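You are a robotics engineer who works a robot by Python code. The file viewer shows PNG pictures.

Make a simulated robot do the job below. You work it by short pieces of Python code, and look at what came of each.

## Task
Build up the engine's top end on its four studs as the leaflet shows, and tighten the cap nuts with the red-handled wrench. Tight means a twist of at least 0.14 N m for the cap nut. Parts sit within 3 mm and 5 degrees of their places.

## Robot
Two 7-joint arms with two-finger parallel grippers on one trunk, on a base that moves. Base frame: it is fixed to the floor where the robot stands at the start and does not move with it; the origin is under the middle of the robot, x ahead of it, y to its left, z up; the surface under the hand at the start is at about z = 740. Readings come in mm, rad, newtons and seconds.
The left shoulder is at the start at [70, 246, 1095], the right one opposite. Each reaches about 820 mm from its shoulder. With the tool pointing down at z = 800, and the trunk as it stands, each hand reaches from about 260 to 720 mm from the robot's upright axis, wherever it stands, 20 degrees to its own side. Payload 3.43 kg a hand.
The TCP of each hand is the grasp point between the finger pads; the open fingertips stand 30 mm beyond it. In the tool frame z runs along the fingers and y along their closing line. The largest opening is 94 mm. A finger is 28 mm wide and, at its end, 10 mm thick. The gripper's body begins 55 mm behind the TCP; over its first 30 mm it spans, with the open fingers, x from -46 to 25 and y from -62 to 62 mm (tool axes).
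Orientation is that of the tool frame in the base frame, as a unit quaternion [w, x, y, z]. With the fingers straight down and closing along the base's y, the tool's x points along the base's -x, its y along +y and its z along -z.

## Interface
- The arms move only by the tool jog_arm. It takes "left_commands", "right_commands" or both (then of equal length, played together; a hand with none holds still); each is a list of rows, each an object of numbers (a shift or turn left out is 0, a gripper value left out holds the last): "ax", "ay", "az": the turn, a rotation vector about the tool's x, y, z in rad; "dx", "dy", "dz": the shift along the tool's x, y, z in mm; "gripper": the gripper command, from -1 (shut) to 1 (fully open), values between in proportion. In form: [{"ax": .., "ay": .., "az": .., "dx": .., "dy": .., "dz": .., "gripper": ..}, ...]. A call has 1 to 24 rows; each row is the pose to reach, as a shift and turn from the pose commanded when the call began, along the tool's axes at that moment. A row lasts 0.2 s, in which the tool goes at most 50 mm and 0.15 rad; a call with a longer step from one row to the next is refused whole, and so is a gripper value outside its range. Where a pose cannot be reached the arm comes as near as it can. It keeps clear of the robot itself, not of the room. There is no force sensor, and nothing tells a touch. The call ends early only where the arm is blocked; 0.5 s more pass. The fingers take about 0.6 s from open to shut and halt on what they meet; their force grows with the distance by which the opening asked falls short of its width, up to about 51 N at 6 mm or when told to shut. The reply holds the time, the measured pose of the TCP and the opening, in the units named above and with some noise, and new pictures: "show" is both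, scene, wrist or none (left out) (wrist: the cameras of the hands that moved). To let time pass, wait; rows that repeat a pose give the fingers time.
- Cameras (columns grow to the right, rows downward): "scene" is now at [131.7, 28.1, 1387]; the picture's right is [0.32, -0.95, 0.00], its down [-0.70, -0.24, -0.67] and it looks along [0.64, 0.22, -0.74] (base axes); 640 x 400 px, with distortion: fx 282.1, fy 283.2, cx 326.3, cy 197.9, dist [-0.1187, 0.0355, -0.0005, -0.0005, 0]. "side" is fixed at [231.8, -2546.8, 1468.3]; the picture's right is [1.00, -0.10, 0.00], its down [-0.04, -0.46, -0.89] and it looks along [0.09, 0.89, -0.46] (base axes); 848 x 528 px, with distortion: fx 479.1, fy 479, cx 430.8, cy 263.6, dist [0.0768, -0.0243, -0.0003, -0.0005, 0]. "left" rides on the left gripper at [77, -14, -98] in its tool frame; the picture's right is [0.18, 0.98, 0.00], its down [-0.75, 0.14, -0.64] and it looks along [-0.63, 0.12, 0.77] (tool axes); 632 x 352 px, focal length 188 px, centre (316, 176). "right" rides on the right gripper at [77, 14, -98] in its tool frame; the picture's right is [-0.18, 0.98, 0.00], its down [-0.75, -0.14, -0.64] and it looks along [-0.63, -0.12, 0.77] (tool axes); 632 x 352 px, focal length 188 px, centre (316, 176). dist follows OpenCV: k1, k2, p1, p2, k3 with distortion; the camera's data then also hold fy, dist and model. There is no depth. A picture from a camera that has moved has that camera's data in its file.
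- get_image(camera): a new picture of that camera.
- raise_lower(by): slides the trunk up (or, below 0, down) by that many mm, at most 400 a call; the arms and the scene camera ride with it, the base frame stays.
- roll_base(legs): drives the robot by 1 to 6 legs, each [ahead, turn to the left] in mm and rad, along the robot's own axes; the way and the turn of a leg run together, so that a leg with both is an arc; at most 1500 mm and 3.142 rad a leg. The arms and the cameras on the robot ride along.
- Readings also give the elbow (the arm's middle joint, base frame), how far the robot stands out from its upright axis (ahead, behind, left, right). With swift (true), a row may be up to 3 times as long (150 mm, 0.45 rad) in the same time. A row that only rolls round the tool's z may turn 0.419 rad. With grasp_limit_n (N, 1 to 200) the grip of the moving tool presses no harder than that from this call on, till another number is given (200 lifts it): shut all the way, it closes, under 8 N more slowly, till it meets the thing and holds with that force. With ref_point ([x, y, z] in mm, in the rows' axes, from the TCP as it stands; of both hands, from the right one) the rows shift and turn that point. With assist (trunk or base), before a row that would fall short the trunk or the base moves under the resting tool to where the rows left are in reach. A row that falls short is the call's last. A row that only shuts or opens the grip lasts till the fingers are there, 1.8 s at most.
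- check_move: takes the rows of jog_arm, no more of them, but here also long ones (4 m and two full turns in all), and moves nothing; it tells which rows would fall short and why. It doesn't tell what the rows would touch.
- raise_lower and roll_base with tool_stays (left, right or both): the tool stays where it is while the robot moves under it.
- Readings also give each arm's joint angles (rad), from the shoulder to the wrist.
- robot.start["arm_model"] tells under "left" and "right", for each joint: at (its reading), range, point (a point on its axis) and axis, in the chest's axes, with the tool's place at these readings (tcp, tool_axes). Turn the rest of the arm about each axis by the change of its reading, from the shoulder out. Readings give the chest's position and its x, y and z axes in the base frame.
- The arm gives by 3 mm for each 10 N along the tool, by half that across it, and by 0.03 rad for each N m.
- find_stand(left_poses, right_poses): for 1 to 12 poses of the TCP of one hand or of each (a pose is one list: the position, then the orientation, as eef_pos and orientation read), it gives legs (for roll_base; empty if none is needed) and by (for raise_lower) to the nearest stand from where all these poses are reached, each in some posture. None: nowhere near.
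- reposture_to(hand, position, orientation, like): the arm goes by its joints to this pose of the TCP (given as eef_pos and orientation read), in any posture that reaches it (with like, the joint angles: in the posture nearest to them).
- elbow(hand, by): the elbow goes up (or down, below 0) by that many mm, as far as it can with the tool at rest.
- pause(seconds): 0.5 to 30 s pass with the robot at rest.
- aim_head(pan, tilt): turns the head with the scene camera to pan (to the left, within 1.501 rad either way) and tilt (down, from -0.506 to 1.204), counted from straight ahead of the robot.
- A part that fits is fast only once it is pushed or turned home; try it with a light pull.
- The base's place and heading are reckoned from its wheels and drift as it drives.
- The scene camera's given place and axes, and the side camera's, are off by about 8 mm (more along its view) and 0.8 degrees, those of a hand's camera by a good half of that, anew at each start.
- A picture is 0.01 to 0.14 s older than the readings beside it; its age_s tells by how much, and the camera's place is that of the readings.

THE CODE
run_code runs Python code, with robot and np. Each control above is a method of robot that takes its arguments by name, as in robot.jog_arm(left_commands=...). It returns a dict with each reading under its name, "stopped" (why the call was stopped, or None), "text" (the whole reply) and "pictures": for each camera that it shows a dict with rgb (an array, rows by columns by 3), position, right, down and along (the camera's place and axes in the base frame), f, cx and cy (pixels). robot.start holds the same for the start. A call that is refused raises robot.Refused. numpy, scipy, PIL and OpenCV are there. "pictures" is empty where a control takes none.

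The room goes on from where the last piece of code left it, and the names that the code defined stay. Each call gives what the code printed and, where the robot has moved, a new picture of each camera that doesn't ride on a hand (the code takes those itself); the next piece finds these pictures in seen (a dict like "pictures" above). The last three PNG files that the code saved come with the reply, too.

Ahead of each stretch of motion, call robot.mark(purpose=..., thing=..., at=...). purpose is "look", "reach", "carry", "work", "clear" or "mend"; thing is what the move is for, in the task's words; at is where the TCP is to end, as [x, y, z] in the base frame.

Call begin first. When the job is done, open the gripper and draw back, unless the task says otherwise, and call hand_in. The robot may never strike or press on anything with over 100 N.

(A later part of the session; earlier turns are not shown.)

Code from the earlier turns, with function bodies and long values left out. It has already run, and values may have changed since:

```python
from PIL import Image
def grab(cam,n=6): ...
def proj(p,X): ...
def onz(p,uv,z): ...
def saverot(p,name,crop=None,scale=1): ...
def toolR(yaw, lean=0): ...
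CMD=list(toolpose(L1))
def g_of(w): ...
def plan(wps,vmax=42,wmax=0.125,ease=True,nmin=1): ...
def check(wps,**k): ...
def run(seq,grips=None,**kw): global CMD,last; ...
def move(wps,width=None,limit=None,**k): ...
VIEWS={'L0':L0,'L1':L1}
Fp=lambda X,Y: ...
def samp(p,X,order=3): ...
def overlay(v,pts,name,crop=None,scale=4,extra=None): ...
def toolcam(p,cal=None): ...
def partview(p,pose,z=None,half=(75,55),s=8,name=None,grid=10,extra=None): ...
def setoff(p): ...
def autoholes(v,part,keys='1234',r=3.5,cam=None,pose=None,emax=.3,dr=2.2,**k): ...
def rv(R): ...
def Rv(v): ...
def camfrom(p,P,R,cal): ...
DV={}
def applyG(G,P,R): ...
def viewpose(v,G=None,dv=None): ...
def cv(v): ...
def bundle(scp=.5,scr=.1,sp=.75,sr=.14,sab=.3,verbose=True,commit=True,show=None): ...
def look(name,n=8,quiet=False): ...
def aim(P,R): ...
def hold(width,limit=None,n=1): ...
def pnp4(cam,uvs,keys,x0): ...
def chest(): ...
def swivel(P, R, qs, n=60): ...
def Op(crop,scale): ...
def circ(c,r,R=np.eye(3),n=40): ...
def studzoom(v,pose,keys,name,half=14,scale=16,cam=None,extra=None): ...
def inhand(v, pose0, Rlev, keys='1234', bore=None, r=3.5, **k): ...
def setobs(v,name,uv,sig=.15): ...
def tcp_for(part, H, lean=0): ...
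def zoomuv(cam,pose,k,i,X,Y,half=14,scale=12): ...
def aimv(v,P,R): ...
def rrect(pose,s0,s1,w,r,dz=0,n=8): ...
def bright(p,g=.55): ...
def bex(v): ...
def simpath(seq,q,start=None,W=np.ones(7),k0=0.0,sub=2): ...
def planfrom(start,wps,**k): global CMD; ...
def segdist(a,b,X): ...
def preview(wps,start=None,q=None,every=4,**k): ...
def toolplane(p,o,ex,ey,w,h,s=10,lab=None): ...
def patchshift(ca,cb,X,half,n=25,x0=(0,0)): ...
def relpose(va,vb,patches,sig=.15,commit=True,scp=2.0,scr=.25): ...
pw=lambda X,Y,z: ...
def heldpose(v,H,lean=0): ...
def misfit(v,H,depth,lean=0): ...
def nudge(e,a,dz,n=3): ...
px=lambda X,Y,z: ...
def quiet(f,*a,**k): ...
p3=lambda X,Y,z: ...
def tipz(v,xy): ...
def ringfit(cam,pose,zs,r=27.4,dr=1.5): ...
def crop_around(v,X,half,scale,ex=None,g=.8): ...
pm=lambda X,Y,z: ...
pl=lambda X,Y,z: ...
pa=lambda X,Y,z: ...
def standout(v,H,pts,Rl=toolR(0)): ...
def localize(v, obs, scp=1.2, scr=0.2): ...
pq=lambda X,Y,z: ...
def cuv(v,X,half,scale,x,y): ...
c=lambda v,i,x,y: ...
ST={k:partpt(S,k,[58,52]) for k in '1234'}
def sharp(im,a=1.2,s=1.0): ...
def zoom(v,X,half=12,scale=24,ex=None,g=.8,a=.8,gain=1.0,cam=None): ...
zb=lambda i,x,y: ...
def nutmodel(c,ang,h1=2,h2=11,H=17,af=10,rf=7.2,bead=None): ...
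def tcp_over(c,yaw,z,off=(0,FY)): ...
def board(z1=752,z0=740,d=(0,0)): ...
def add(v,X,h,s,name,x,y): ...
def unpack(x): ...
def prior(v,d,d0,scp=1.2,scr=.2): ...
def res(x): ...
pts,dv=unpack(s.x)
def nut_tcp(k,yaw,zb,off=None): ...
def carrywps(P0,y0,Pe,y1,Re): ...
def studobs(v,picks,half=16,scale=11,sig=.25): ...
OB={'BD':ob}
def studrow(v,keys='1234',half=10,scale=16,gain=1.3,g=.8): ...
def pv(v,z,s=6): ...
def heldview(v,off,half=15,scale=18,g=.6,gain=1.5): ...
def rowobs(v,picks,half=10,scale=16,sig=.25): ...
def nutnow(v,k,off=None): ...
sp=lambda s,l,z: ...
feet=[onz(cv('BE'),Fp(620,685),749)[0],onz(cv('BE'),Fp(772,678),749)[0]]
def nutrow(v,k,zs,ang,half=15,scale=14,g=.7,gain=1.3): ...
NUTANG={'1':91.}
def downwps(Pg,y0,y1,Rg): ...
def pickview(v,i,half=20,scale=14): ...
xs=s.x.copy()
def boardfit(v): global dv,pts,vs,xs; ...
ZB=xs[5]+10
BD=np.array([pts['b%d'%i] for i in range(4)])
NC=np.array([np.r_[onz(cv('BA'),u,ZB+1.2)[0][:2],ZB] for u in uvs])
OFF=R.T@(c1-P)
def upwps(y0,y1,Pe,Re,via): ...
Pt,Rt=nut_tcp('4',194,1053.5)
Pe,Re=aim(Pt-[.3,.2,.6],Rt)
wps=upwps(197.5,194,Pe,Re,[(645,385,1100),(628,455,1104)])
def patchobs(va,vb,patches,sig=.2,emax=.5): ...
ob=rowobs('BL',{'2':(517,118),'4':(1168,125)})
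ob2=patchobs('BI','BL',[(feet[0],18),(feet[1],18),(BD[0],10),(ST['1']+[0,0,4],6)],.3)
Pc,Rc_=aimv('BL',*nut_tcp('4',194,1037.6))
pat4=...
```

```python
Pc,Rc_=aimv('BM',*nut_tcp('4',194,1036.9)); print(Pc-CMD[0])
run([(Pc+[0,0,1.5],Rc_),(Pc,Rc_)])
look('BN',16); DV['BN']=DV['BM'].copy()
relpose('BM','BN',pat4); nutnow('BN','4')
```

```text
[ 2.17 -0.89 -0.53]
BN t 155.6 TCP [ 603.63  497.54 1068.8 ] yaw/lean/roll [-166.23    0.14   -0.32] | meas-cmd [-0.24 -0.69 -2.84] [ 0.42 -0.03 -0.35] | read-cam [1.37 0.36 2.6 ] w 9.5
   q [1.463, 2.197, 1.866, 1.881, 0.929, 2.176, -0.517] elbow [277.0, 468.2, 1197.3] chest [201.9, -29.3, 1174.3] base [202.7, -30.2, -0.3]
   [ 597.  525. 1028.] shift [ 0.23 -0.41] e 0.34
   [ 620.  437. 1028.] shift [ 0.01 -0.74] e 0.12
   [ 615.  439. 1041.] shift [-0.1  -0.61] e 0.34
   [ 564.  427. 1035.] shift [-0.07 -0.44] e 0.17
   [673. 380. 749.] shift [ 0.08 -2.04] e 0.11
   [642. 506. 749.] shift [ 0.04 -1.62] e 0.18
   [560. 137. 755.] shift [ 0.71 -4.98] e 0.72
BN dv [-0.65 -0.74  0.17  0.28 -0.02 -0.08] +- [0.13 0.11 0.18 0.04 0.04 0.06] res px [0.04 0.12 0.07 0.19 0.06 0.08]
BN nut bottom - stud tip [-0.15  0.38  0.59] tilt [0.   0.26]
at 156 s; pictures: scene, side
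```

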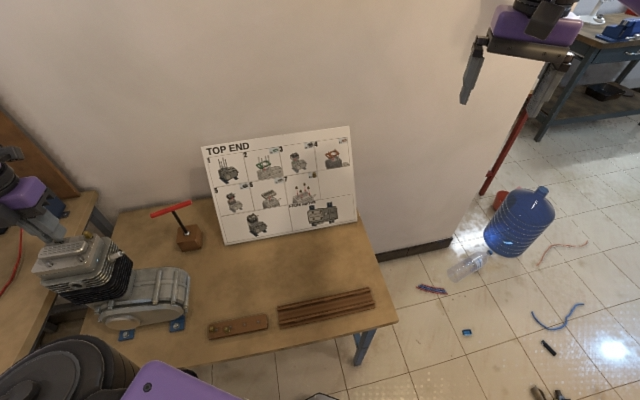

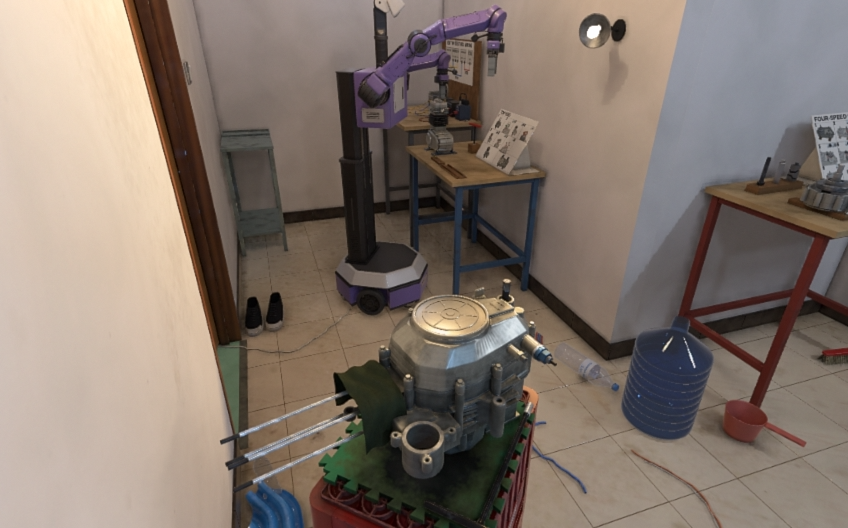

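```python
Pc=CMD[0]+[.1,-.3,-6.0]; Rc_=CMD[1].copy()
run([(CMD[0]*.6+Pc*.4,Rc_),(CMD[0]*.25+Pc*.75,Rc_),(Pc,Rc_)])
look('BO',16); DV['BO']=DV['BN'].copy()
relpose('BN','BO',pat4,scp=3); nutnow('BO','4')
Image.fromarray(np.hstack([heldview(v,OFF,18,14) for v in ('BN','BO')])).save('b.png')
```

```text
BO t 156.3 TCP [ 603.47  496.96 1065.82] yaw/lean/roll [-166.26    0.14   -0.19] | meas-cmd [-0.5  -0.97  0.18] [ 0.3  -0.06 -0.37] | read-cam [ 3.33 -0.26  2.48] w 9.5
   q [1.471, 2.197, 1.852, 1.883, 0.93, 2.166, -0.511] elbow [275.2, 470.2, 1196.8] chest [201.7, -29.7, 1174.3] base [202.7, -30.2, -0.3]
   [ 597.  525. 1028.] shift [1.68 0.16] e 0.28
   [ 620.  437. 1028.] shift [1.03 1.82] e 0.11
   [ 615.  439. 1041.] shift [1.34 1.98] e 0.30
   [ 564.  427. 1035.] shift [2.39 2.26] e 0.16
   [673. 380. 749.] shift [-0.09  1.66] e 0.18
   [642. 506. 749.] shift [0.09 0.85] e 0.15
   [560. 137. 755.] shift [0.49 4.19] e 0.57
BO dv [-0.72 -0.92  2.72  0.19 -0.04 -0.07] +- [0.13 0.11 0.17 0.04 0.04 0.07] res px [0.19 0.15 0.03 0.06 0.02 0.05]
BO nut bottom - stud tip [-0.1  -0.15 -2.87] tilt [0.03 0.17]
at 156 s; pictures: scene, side, b.png
```

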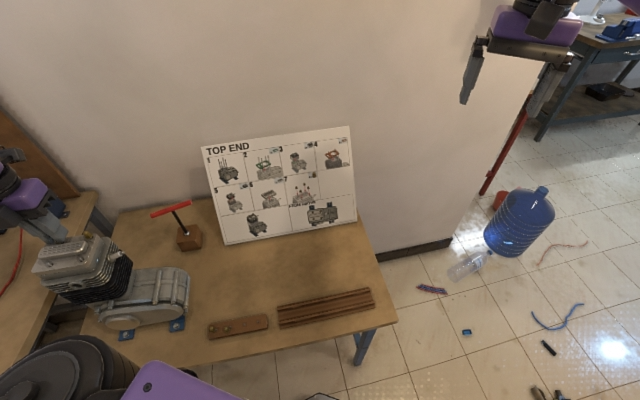

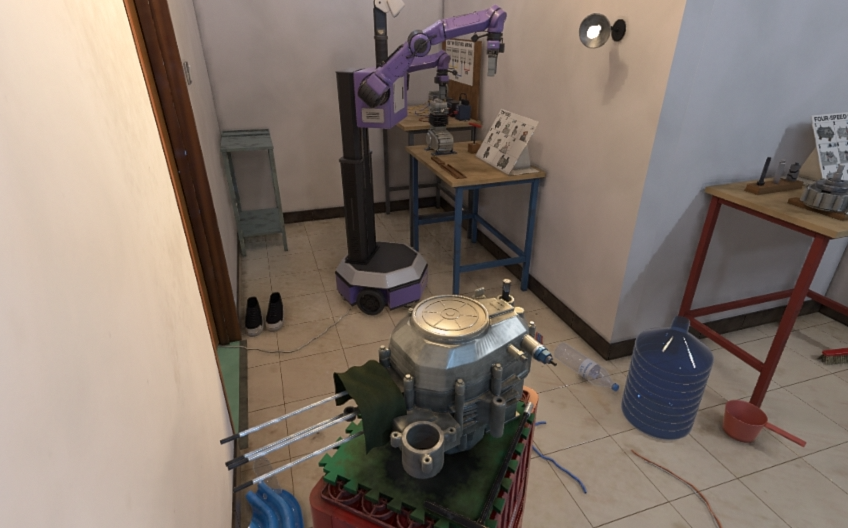

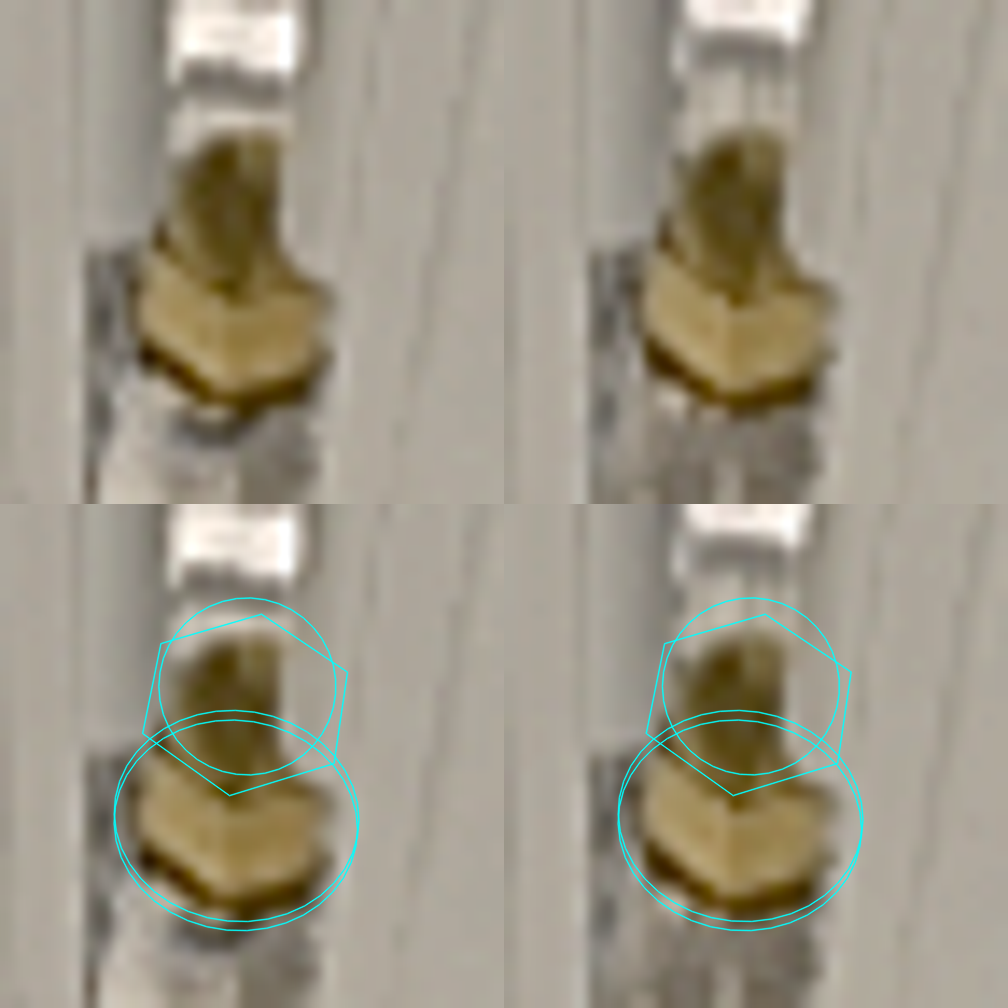

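```python
P=CMD[0].copy();R=CMD[1].copy()
robot.mark(purpose='clear',thing='second cap nut',at=(P+[0,0,34]).tolist())
run([(P+[0,0,dz],R) for dz in (2.4,2.6,2.6,14,34)],[g_of(9.),g_of(20),g_of(22),g_of(26),g_of(26)])
NUTANG['4']=104.
look('BP',16); DV['BP']=np.array([-.5,-.7,.9,0,0,0])
relpose('BL','BP',pat4); saverot(VIEWS['BP'],'a.png',(200,40,420,220),5)
Image.fromarray(np.vstack([nutrow('BP','1',(1032.3,1033.3),91),nutrow('BP','4',(1032.3,1033.3),104)])).save('b.png')
sc=grab('scene',6)
def boxl(s0,s1,l0,l1,z0,z1):
    ring=lambda z:np.array([sp(a,b,z) for a,b in [(s0,l0),(s1,l0),(s1,l1),(s0,l1),(s0,l0)]])
    return [ring(z0),ring(z1)]+[np.array([ring(z0)[i],ring(z1)[i]]) for i in range(4)]
bx=boxl(-140,30,-50,50,760,870)
im1=overlay(sc,[],None,(70,240,250,360),4,[proj(sc,e) for e in bx+[circ(NC[3],7)]])[::-1,::-1]
im2=overlay('BI',[],None,(270,20,450,140),4,[proj(cv('BI'),e) for e in bx])
im3=overlay('A',[],None,(452,0,632,140),4,[proj(cv('A'),e) for e in bx])[-480:]
im4=overlay('BJ',[],None,(0,0,360,240),2,[proj(cv('BJ'),np.linspace(e[i],e[i+1],10)) for e in boxl(-140,-110,-0,50,760,830) for i in range(len(e)-1)])
Image.fromarray(np.vstack([np.hstack([im1,im2]),np.hstack([im3,im4])])).save('c.png')
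```

```text
BP t 157.9 TCP [ 603.73  498.   1098.35] yaw/lean/roll [-166.08    0.03   -0.32] | meas-cmd [-0.24  0.07 -1.29] [ 0.4   0.08 -0.19] | read-cam [ 2.57 -2.3  -0.25] w 26.4
   q [1.41, 2.183, 1.969, 1.848, 0.916, 2.262, -0.569] elbow [276.5, 470.7, 1206.9] chest [201.8, -29.6, 1174.2] base [202.7, -30.2, -0.3]
   [ 597.  525. 1028.] shift [ 0.37 -0.37] e 0.61
   [ 620.  437. 1028.] shift [-0.58 -1.09] e 0.22
   [ 615.  439. 1041.] shift [-0.87 -0.87] e 0.28
   [ 564.  427. 1035.] shift [0.89 5.76] e 0.85
   [673. 380. 749.] shift [-0.49 -1.96] e 0.10
   [642. 506. 749.] shift [-0.68 -1.34] e 0.20
   [560. 137. 755.] shift [-1.02 -3.37] e 0.24
BP dv [-0.22 -0.61 -0.17  0.2  -0.03 -0.01] +- [0.21 0.24 0.39 0.04 0.04 0.05] res px [0.2  0.14 0.08 0.07 0.02]
at 158 s; pictures: scene, side, a.png, b.png, c.png
```

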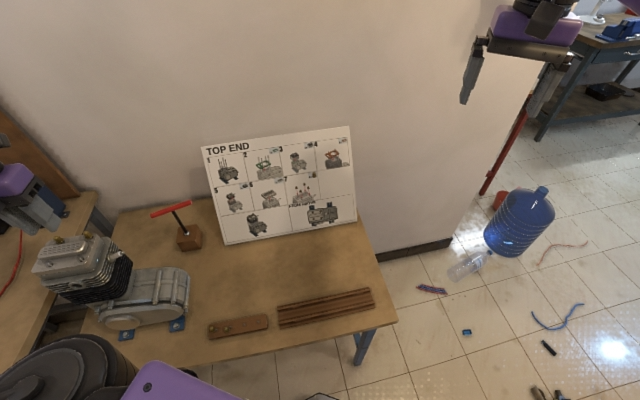

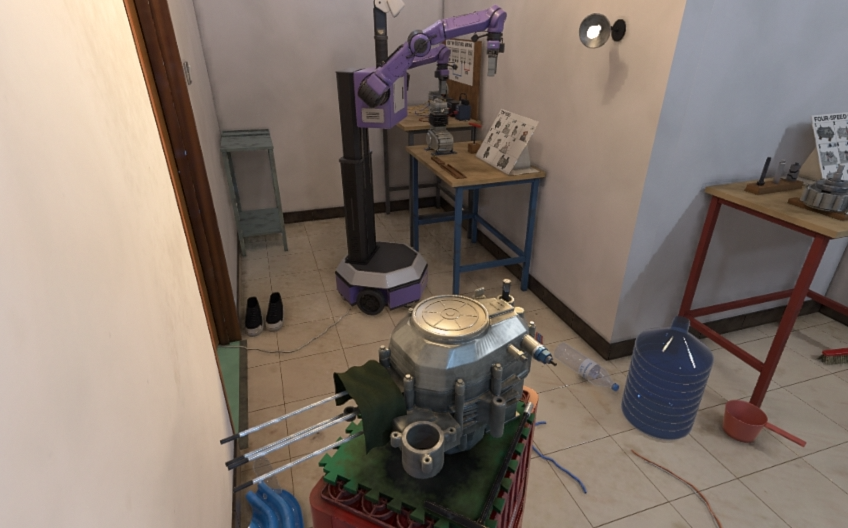

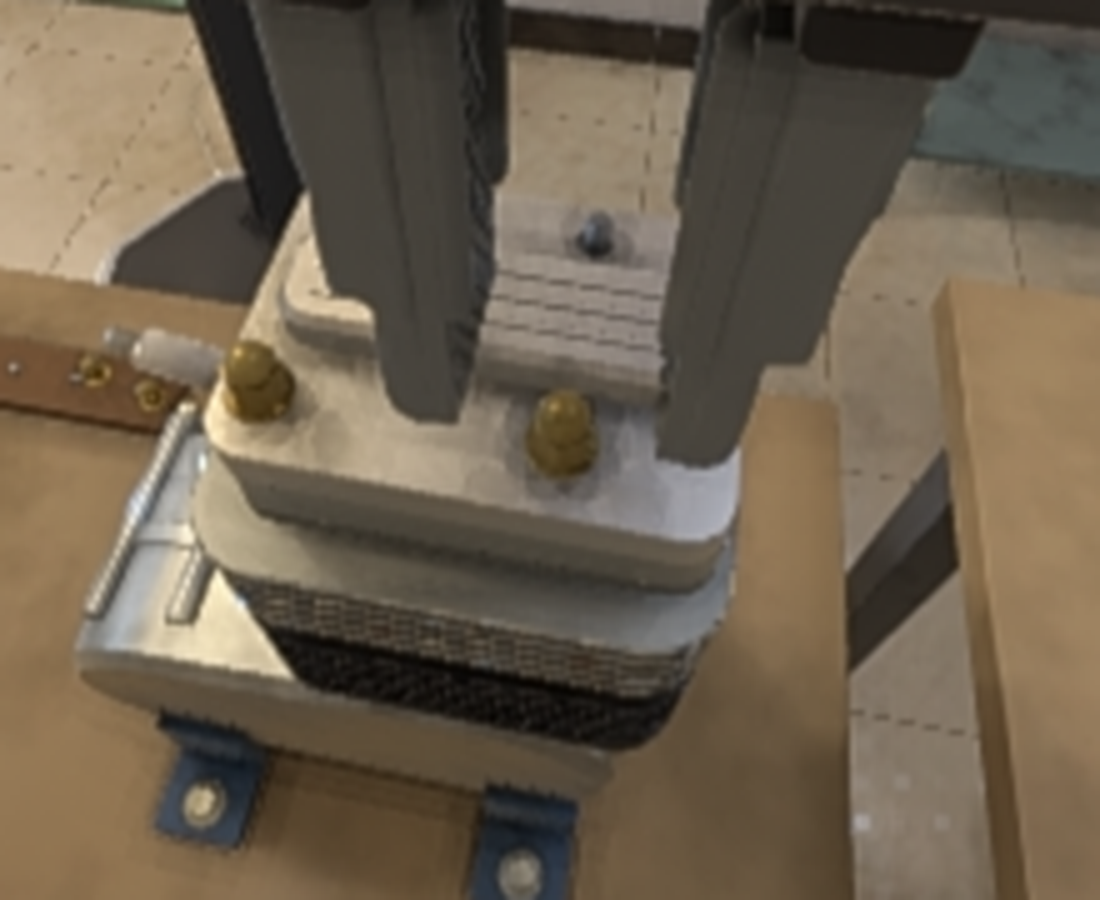

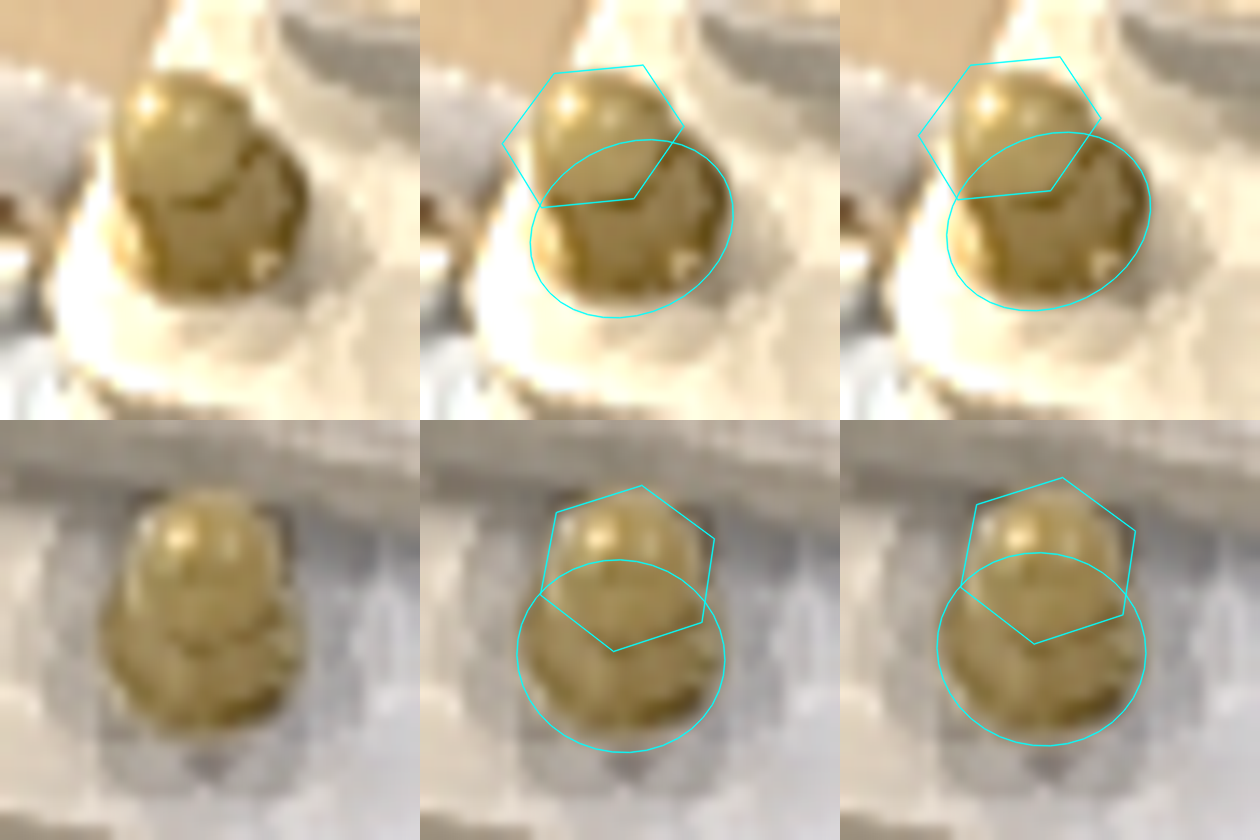

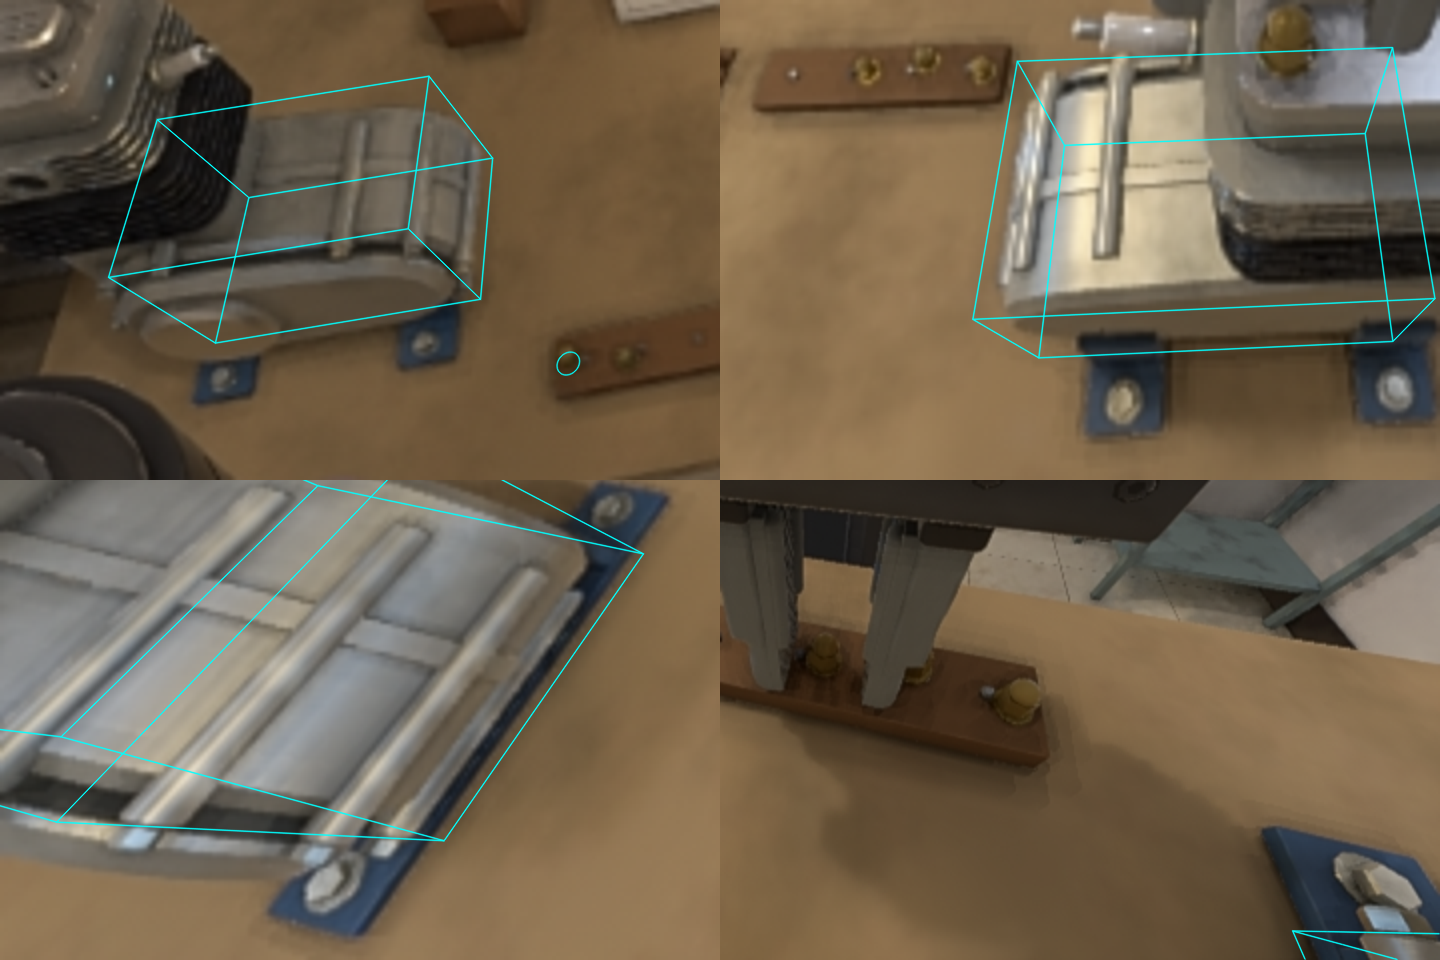

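```python
NC[3][:2]=[534.1,248.1]; NC[2][:2]=[535.1,212.0]
Pt,Rt=tcp_over(NC[2],163.5,ZB+35.1,(4,-.2)); Pg,Rg=aim(Pt-[0,1.1,-.6],Rt)
f=lambda t:toolR(194+(163.5-194)*t)
wps=[(np.array([628,455,1106]),f(.1)),(np.array([645,380,1098]),f(.3)),(np.array([658,270,1005]),f(.6)),(Pg+[68,0,100],f(.92)),(Pg+[14,0,42],Rg),(Pg+[0,0,14],Rg),(Pg,Rg)]
e,q=preview(wps,every=2); print(check(wps))
```

```text
rows 14 min arm-axis to studs 115 min margin 0.01 max err 0.0 max dq 0.12
    1 [ 632.  441. 1106.] [ 1.41  2.08  2.02  1.93  0.91  2.3  -0.48] [ 310.  473. 1206.] 230
    3 [ 648.  362. 1092.] [ 1.45  1.96  1.98  2.08  0.93  2.29 -0.32] [ 343.  475. 1196.] 215
    5 [ 657.  296. 1037.] [ 1.5   1.85  1.8   2.2   0.98  2.08 -0.08] [ 375.  474. 1185.] 178
    7 [650. 247. 973.] [1.46 1.77 1.64 2.29 0.98 1.84 0.11] [ 400.  470. 1180.] 149
    9 [608. 214. 903.] [1.36 1.75 1.47 2.41 0.89 1.6  0.29] [ 406.  469. 1176.] 130
    11 [553. 212. 842.] [1.23 1.78 1.29 2.5  0.71 1.37 0.44] [ 395.  471. 1177.] 127
    13 [530. 212. 788.] [1.15 1.69 1.16 2.44 0.57 1.21 0.61] [ 416.  466. 1166.] 115
every row is in reach
at 158 s; pictures: scene, side
```

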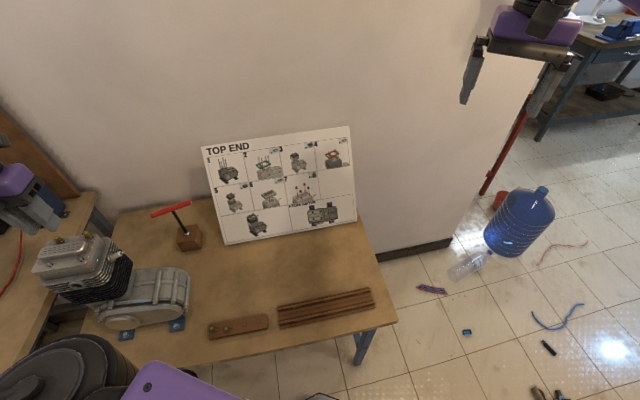

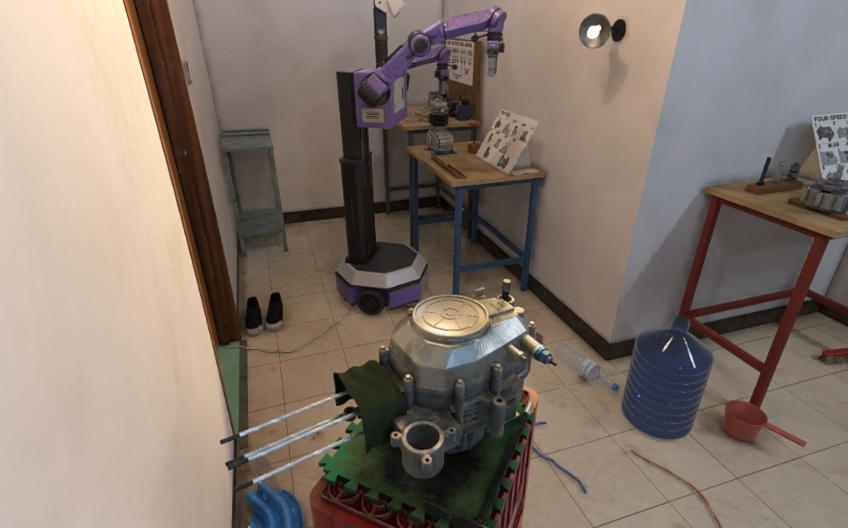

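```python
wps=[(np.array([628,455,1104]),f(.1)),(np.array([645,380,1098]),f(.3)),(np.array([660,268,1005]),f(.6)),(Pg+[78,0,95],f(.92)),(Pg+[22,0,40],Rg),(Pg+[1,0,18],Rg)]
seq=plan(wps,ease=True)+[(Pg+[0,0,6],Rg),(Pg,Rg)]
robot.mark(purpose='reach',thing='third cap nut',at=np.round(Pg).tolist())
run(seq,[g_of(26)]*len(seq))
look('BQ',16); DV['BQ']=np.array([0,1.1,-.6,0,0,0]); saverot(VIEWS['BQ'],'a.png',None,2.2)
keys=['b0','b1','b2','b3','c1t','c2t']
Image.fromarray(np.hstack([zoom('BQ',pts[k],10,12,[circ(pts[k],.3)],g=.7,gain=1.4) for k in keys])).save('b.png')
Image.fromarray(pickview('BQ',2)).save('c.png')
```

```text
BQ t 161.4 TCP [527.86 212.93 787.74] yaw/lean/roll [163.44  -0.09   0.22] | meas-cmd [-2.15  0.65 -0.58] [-0.13  0.2  -0.08] | read-cam [4.14 0.27 1.66] w 26.4
   q [1.194, 1.691, 1.119, 2.438, 0.574, 1.216, 0.599] elbow [412.2, 465.4, 1164.6] chest [201.9, -29.4, 1174.4] base [202.7, -30.2, -0.3]
at 161 s; pictures: scene, side, a.png, b.png, c.png
```

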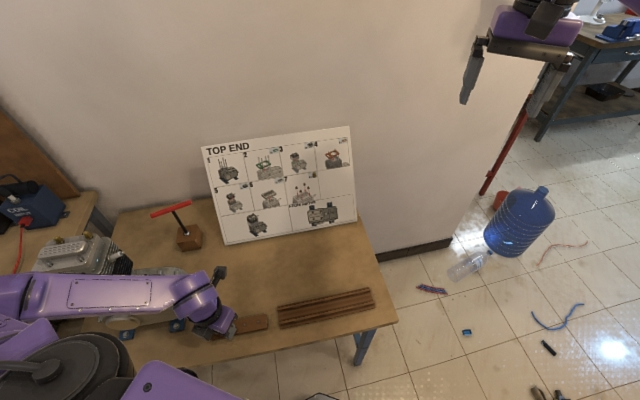

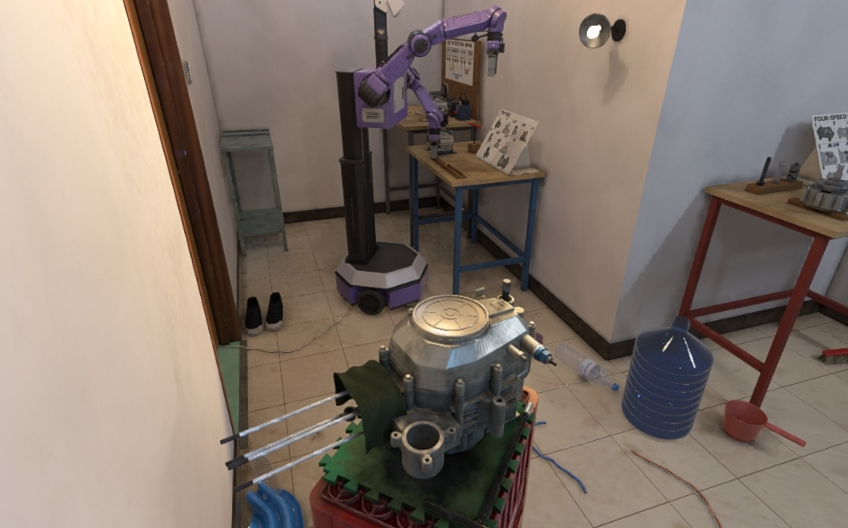

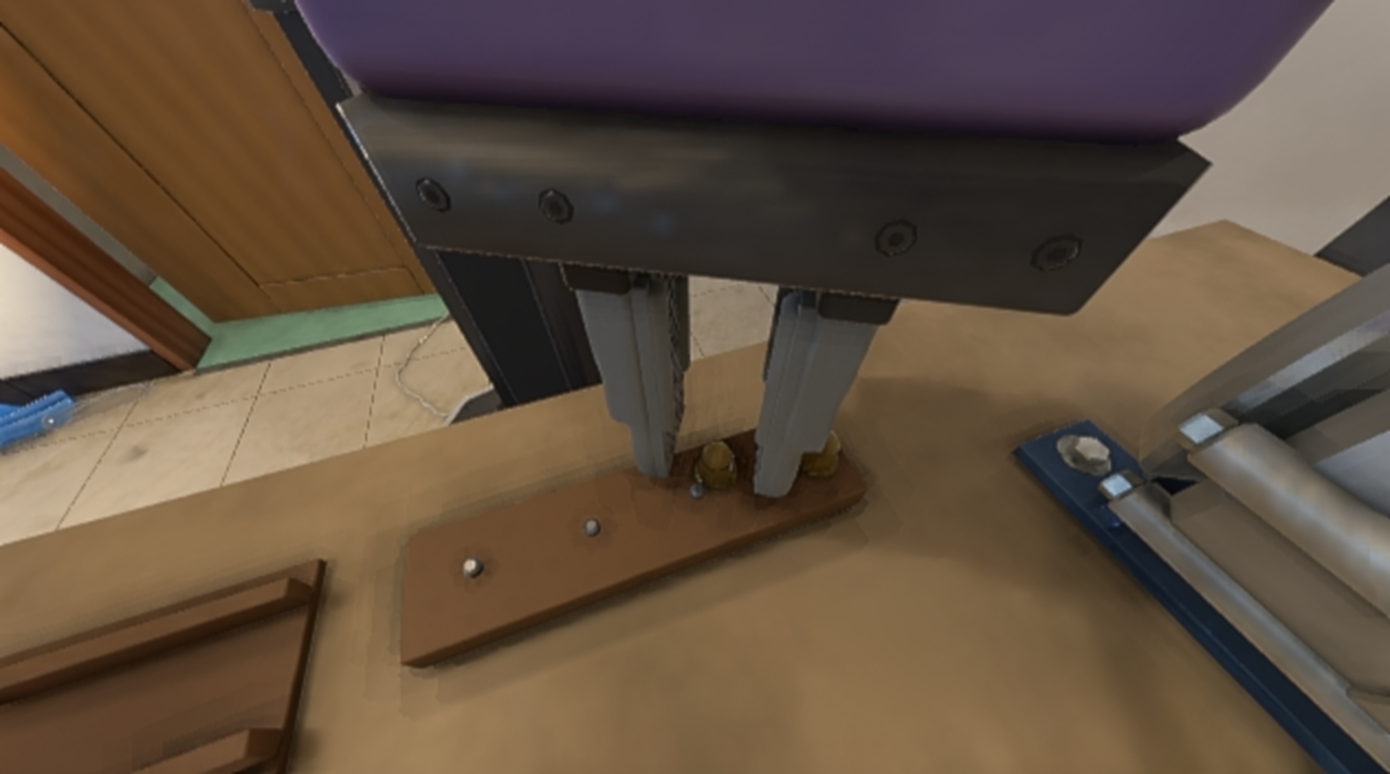

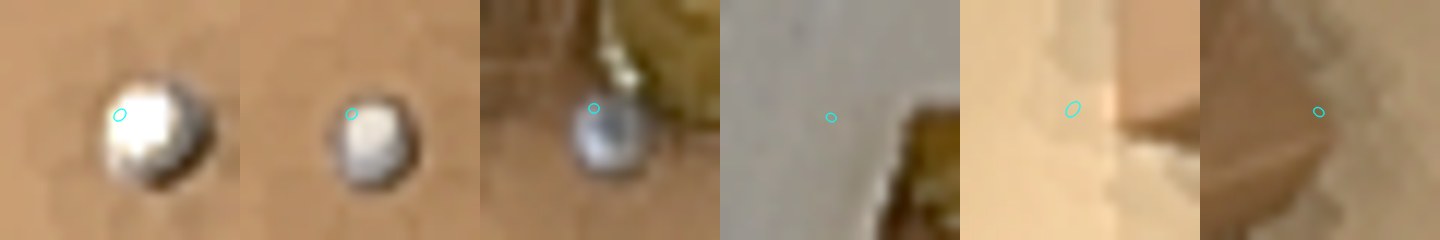

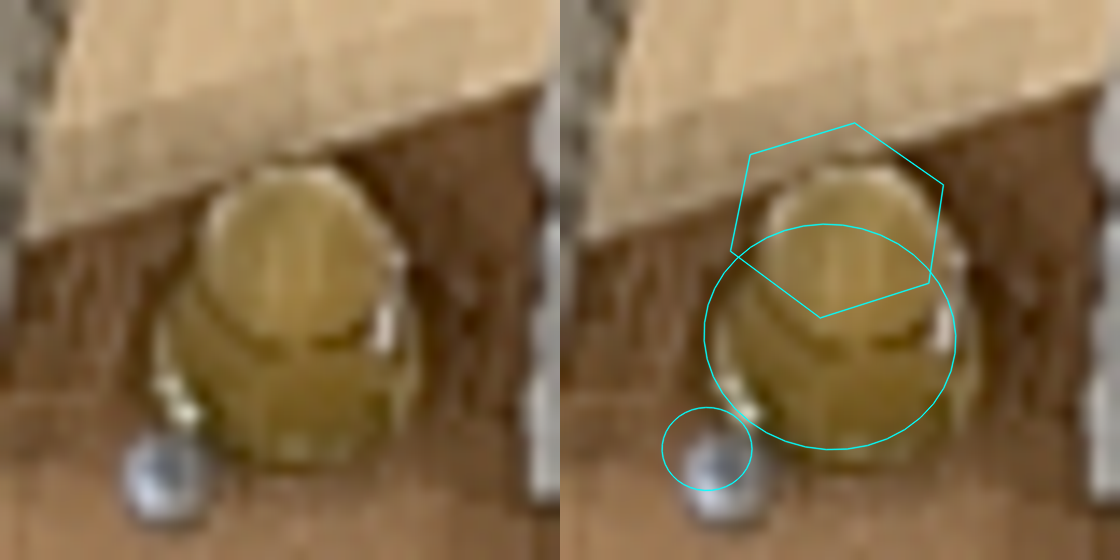

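```python
for k,xy in [('b0',(158,133)),('b1',(374,140)),('b2',(611,134)),('c1t',(1117,126)),('c2t',(1338,140))]: add('BQ',pts[k],10,12,k,*xy)
fl2=cuv('BQ',NC[2]+[0,0,7],20,14,289,363)
boardfit('BQ'); ZB=xs[5]+10
c2=onz(cv('BQ'),fl2,ZB)[0]; print(c2,NC[2]); P,R=viewpose('BQ'); off=R.T@(c2-P); print('nut in tool',off)
Pg=CMD[0]+R@np.array([0,off[1]+.2,off[2]-35.0]); Rg=CMD[1].copy(); print(Pg-CMD[0])
```

```text
[547.01 187.64 103.92 143.62  34.97 742.21 755.3 ] [0.33 0.31 0.08 0.44 0.18 0.41 0.41]
{'BA': array([-0.54,  1.43,  2.05, -0.  ,  0.05, -0.1 ]), 'BB': array([ 0.02,  1.42,  0.39, -0.03,  0.04, -0.21]), 'BJ': array([ 0.1 ,  1.25, -0.97, -0.1 ,  0.14, -0.18]), 'BQ': array([-0.74,  0.12,  1.14, -0.18,  0.08,  0.08])}
max res 0.7012629046891732
[535.22 211.93 752.21] [535.1  212.   752.37]
nut in tool [ 4.57 -1.44 37.  ]
[ 0.35  1.18 -2.  ]
at 161 s; pictures: none, as the robot has not moved
```

```python
run([(Pg,Rg),(Pg,Rg)],[g_of(20),-1],grasp_limit_n=10)
look('BR',16); DV['BR']=DV['BQ'].copy()
cq=cv('BQ')
patB=[(pts['b0'],6),(pts['b1'],6),(pts['c1t'],7),(pts['c2t'],6),(onz(cq,Fp(305,580),746)[0],10),(onz(cq,Fp(1030,450),746)[0],10),(onz(cq,Fp(1085,455),749)[0],9)]
relpose('BQ','BR',patB)
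P,R=viewpose('BR'); OFF=R.T@(c2-P); print(OFF); OFF[1]=-.2
Image.fromarray(np.hstack([heldview('BG',np.array([-1.5,-.2,34.9]),18,14),heldview('BR',OFF,18,14)])).save('b.png')
```

```text
BR t 163.0 TCP [530.81 216.02 785.08] yaw/lean/roll [163.47   0.35  -0.05] | meas-cmd [ 0.46  2.56 -1.23] [ 0.   -0.3  -0.05] | read-cam [ 1.59 -1.62  2.52] w 9.4
   q [1.194, 1.691, 1.114, 2.431, 0.565, 1.204, 0.606] elbow [413.0, 466.7, 1165.2] chest [201.7, -29.5, 1174.4] base [202.7, -30.2, -0.3]
   [560. 137. 755.] shift [-1.19 -0.36] e 0.18
   [551. 171. 755.] shift [-1.15 -0.57] e 0.29
   [581. 122. 752.] shift [-1.24 -0.48] e 0.12
   [547. 262. 752.] shift [-1.21 -0.28] e 0.18
   [555.  82. 746.] shift [-1.36 -0.48] e 0.11
   [535. 331. 746.] shift [-1.13 -0.37] e 0.18
   [541. 347. 749.] shift [-1.28 -0.32] e 0.22
BR dv [ 0.29  0.55  1.   -0.18 -0.19  0.11] +- [0.07 0.09 0.08 0.05 0.1  0.03] res px [0.15 0.2  0.11 0.17 0.1  0.11 0.13]
[ 3.56  0.56 34.88]
at 163 s; pictures: scene, side, b.png
```

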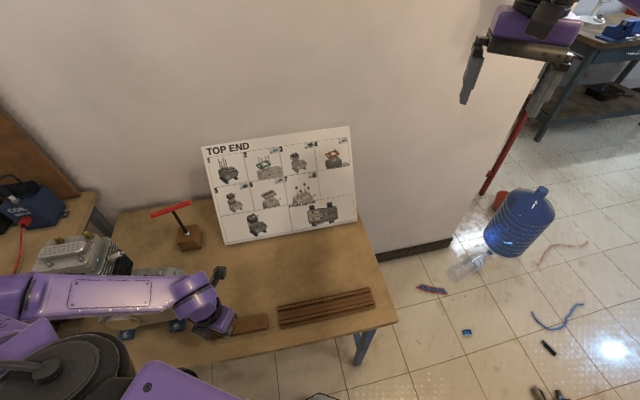

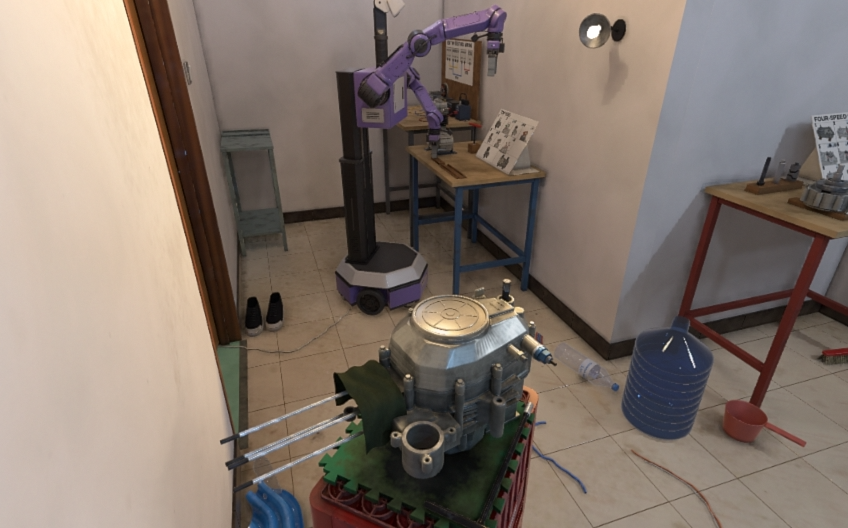

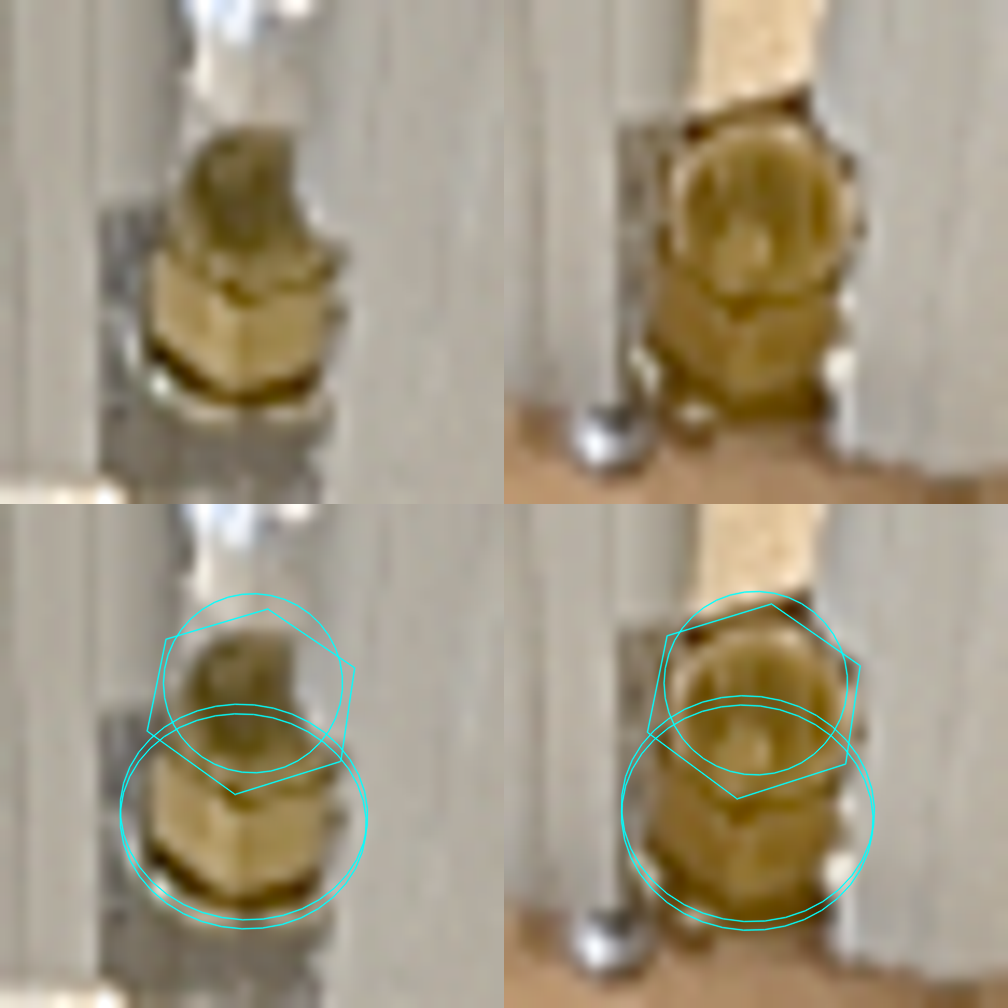

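```python
OFF[0]=4.0
Pt,Rt=nut_tcp('3',194,1052.5); Pe,Re=aim(Pt-[-.3,-.5,.3],Rt)
P0=CMD[0].copy(); f=lambda t:toolR(163.5+(194-163.5)*t)
wps=[(P0+[1,0,20],CMD[1].copy()),(P0+[24,0,42],f(.03)),(P0+[80,0,98],f(.15)),(np.array([655,270,1005]),f(.5)),(np.array([622,375,1098]),f(.8)),(np.array([570,450,1106]),f(.95)),(Pe+[0,0,14],Re)]
e,q=preview(wps,every=3)
seq=plan(wps)+[(Pe+[0,0,6],Re),(Pe,Re)]
robot.mark(purpose='carry',thing='third cap nut',at=np.round(nut_tcp('3',194,1032.3)[0]).tolist())
run(seq)
look('BS',16); saverot(VIEWS['BS'],'a.png',(200,20,440,200),5)
DV['BS']=np.array([-.3,-.5,.3,0,0,0])
Image.fromarray(studrow('BS')).save('b.png')
Image.fromarray(np.hstack([heldview('BE',np.array([-1.5,-.2,34.9]),18,14),heldview('BS',OFF,18,14)])).save('c.png')
```

```text
rows 15 min arm-axis to studs 117 min margin 0.03 max err 0.0 max dq 0.13
    2 [591. 213. 862.] [1.34 1.73 1.32 2.42 0.81 1.46 0.38] [ 409.  468. 1172.] 117
    5 [646. 241. 960.] [1.5  1.76 1.56 2.3  0.96 1.81 0.18] [ 402.  470. 1176.] 142
    8 [ 647.  312. 1056.] [ 1.56  1.9   1.81  2.2   0.95  2.18 -0.1 ] [ 361.  475. 1182.] 189
    11 [ 604.  405. 1103.] [ 1.5   2.15  1.97  2.11  0.91  2.34 -0.4 ] [ 290.  471. 1195.] 234
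    14 [ 545.  483. 1101.] [ 1.51  2.38  1.94  2.04  0.91  2.32 -0.62] [ 224.  451. 1197.] 247
BS t 166.7 TCP [ 543.78  484.73 1085.76] yaw/lean/roll [-166.29    0.14   -0.09] | meas-cmd [-1.63  1.35 -1.3 ] [ 0.18 -0.06 -0.31] | read-cam [ 2.12 -1.73  1.34] w 9.4
   q [1.478, 2.4, 1.906, 2.053, 0.969, 2.222, -0.565] elbow [221.3, 448.1, 1205.1] chest [201.6, -29.5, 1175.2] base [202.7, -30.3, -0.3]
at 167 s; pictures: scene, side, a.png, b.png, c.png
```

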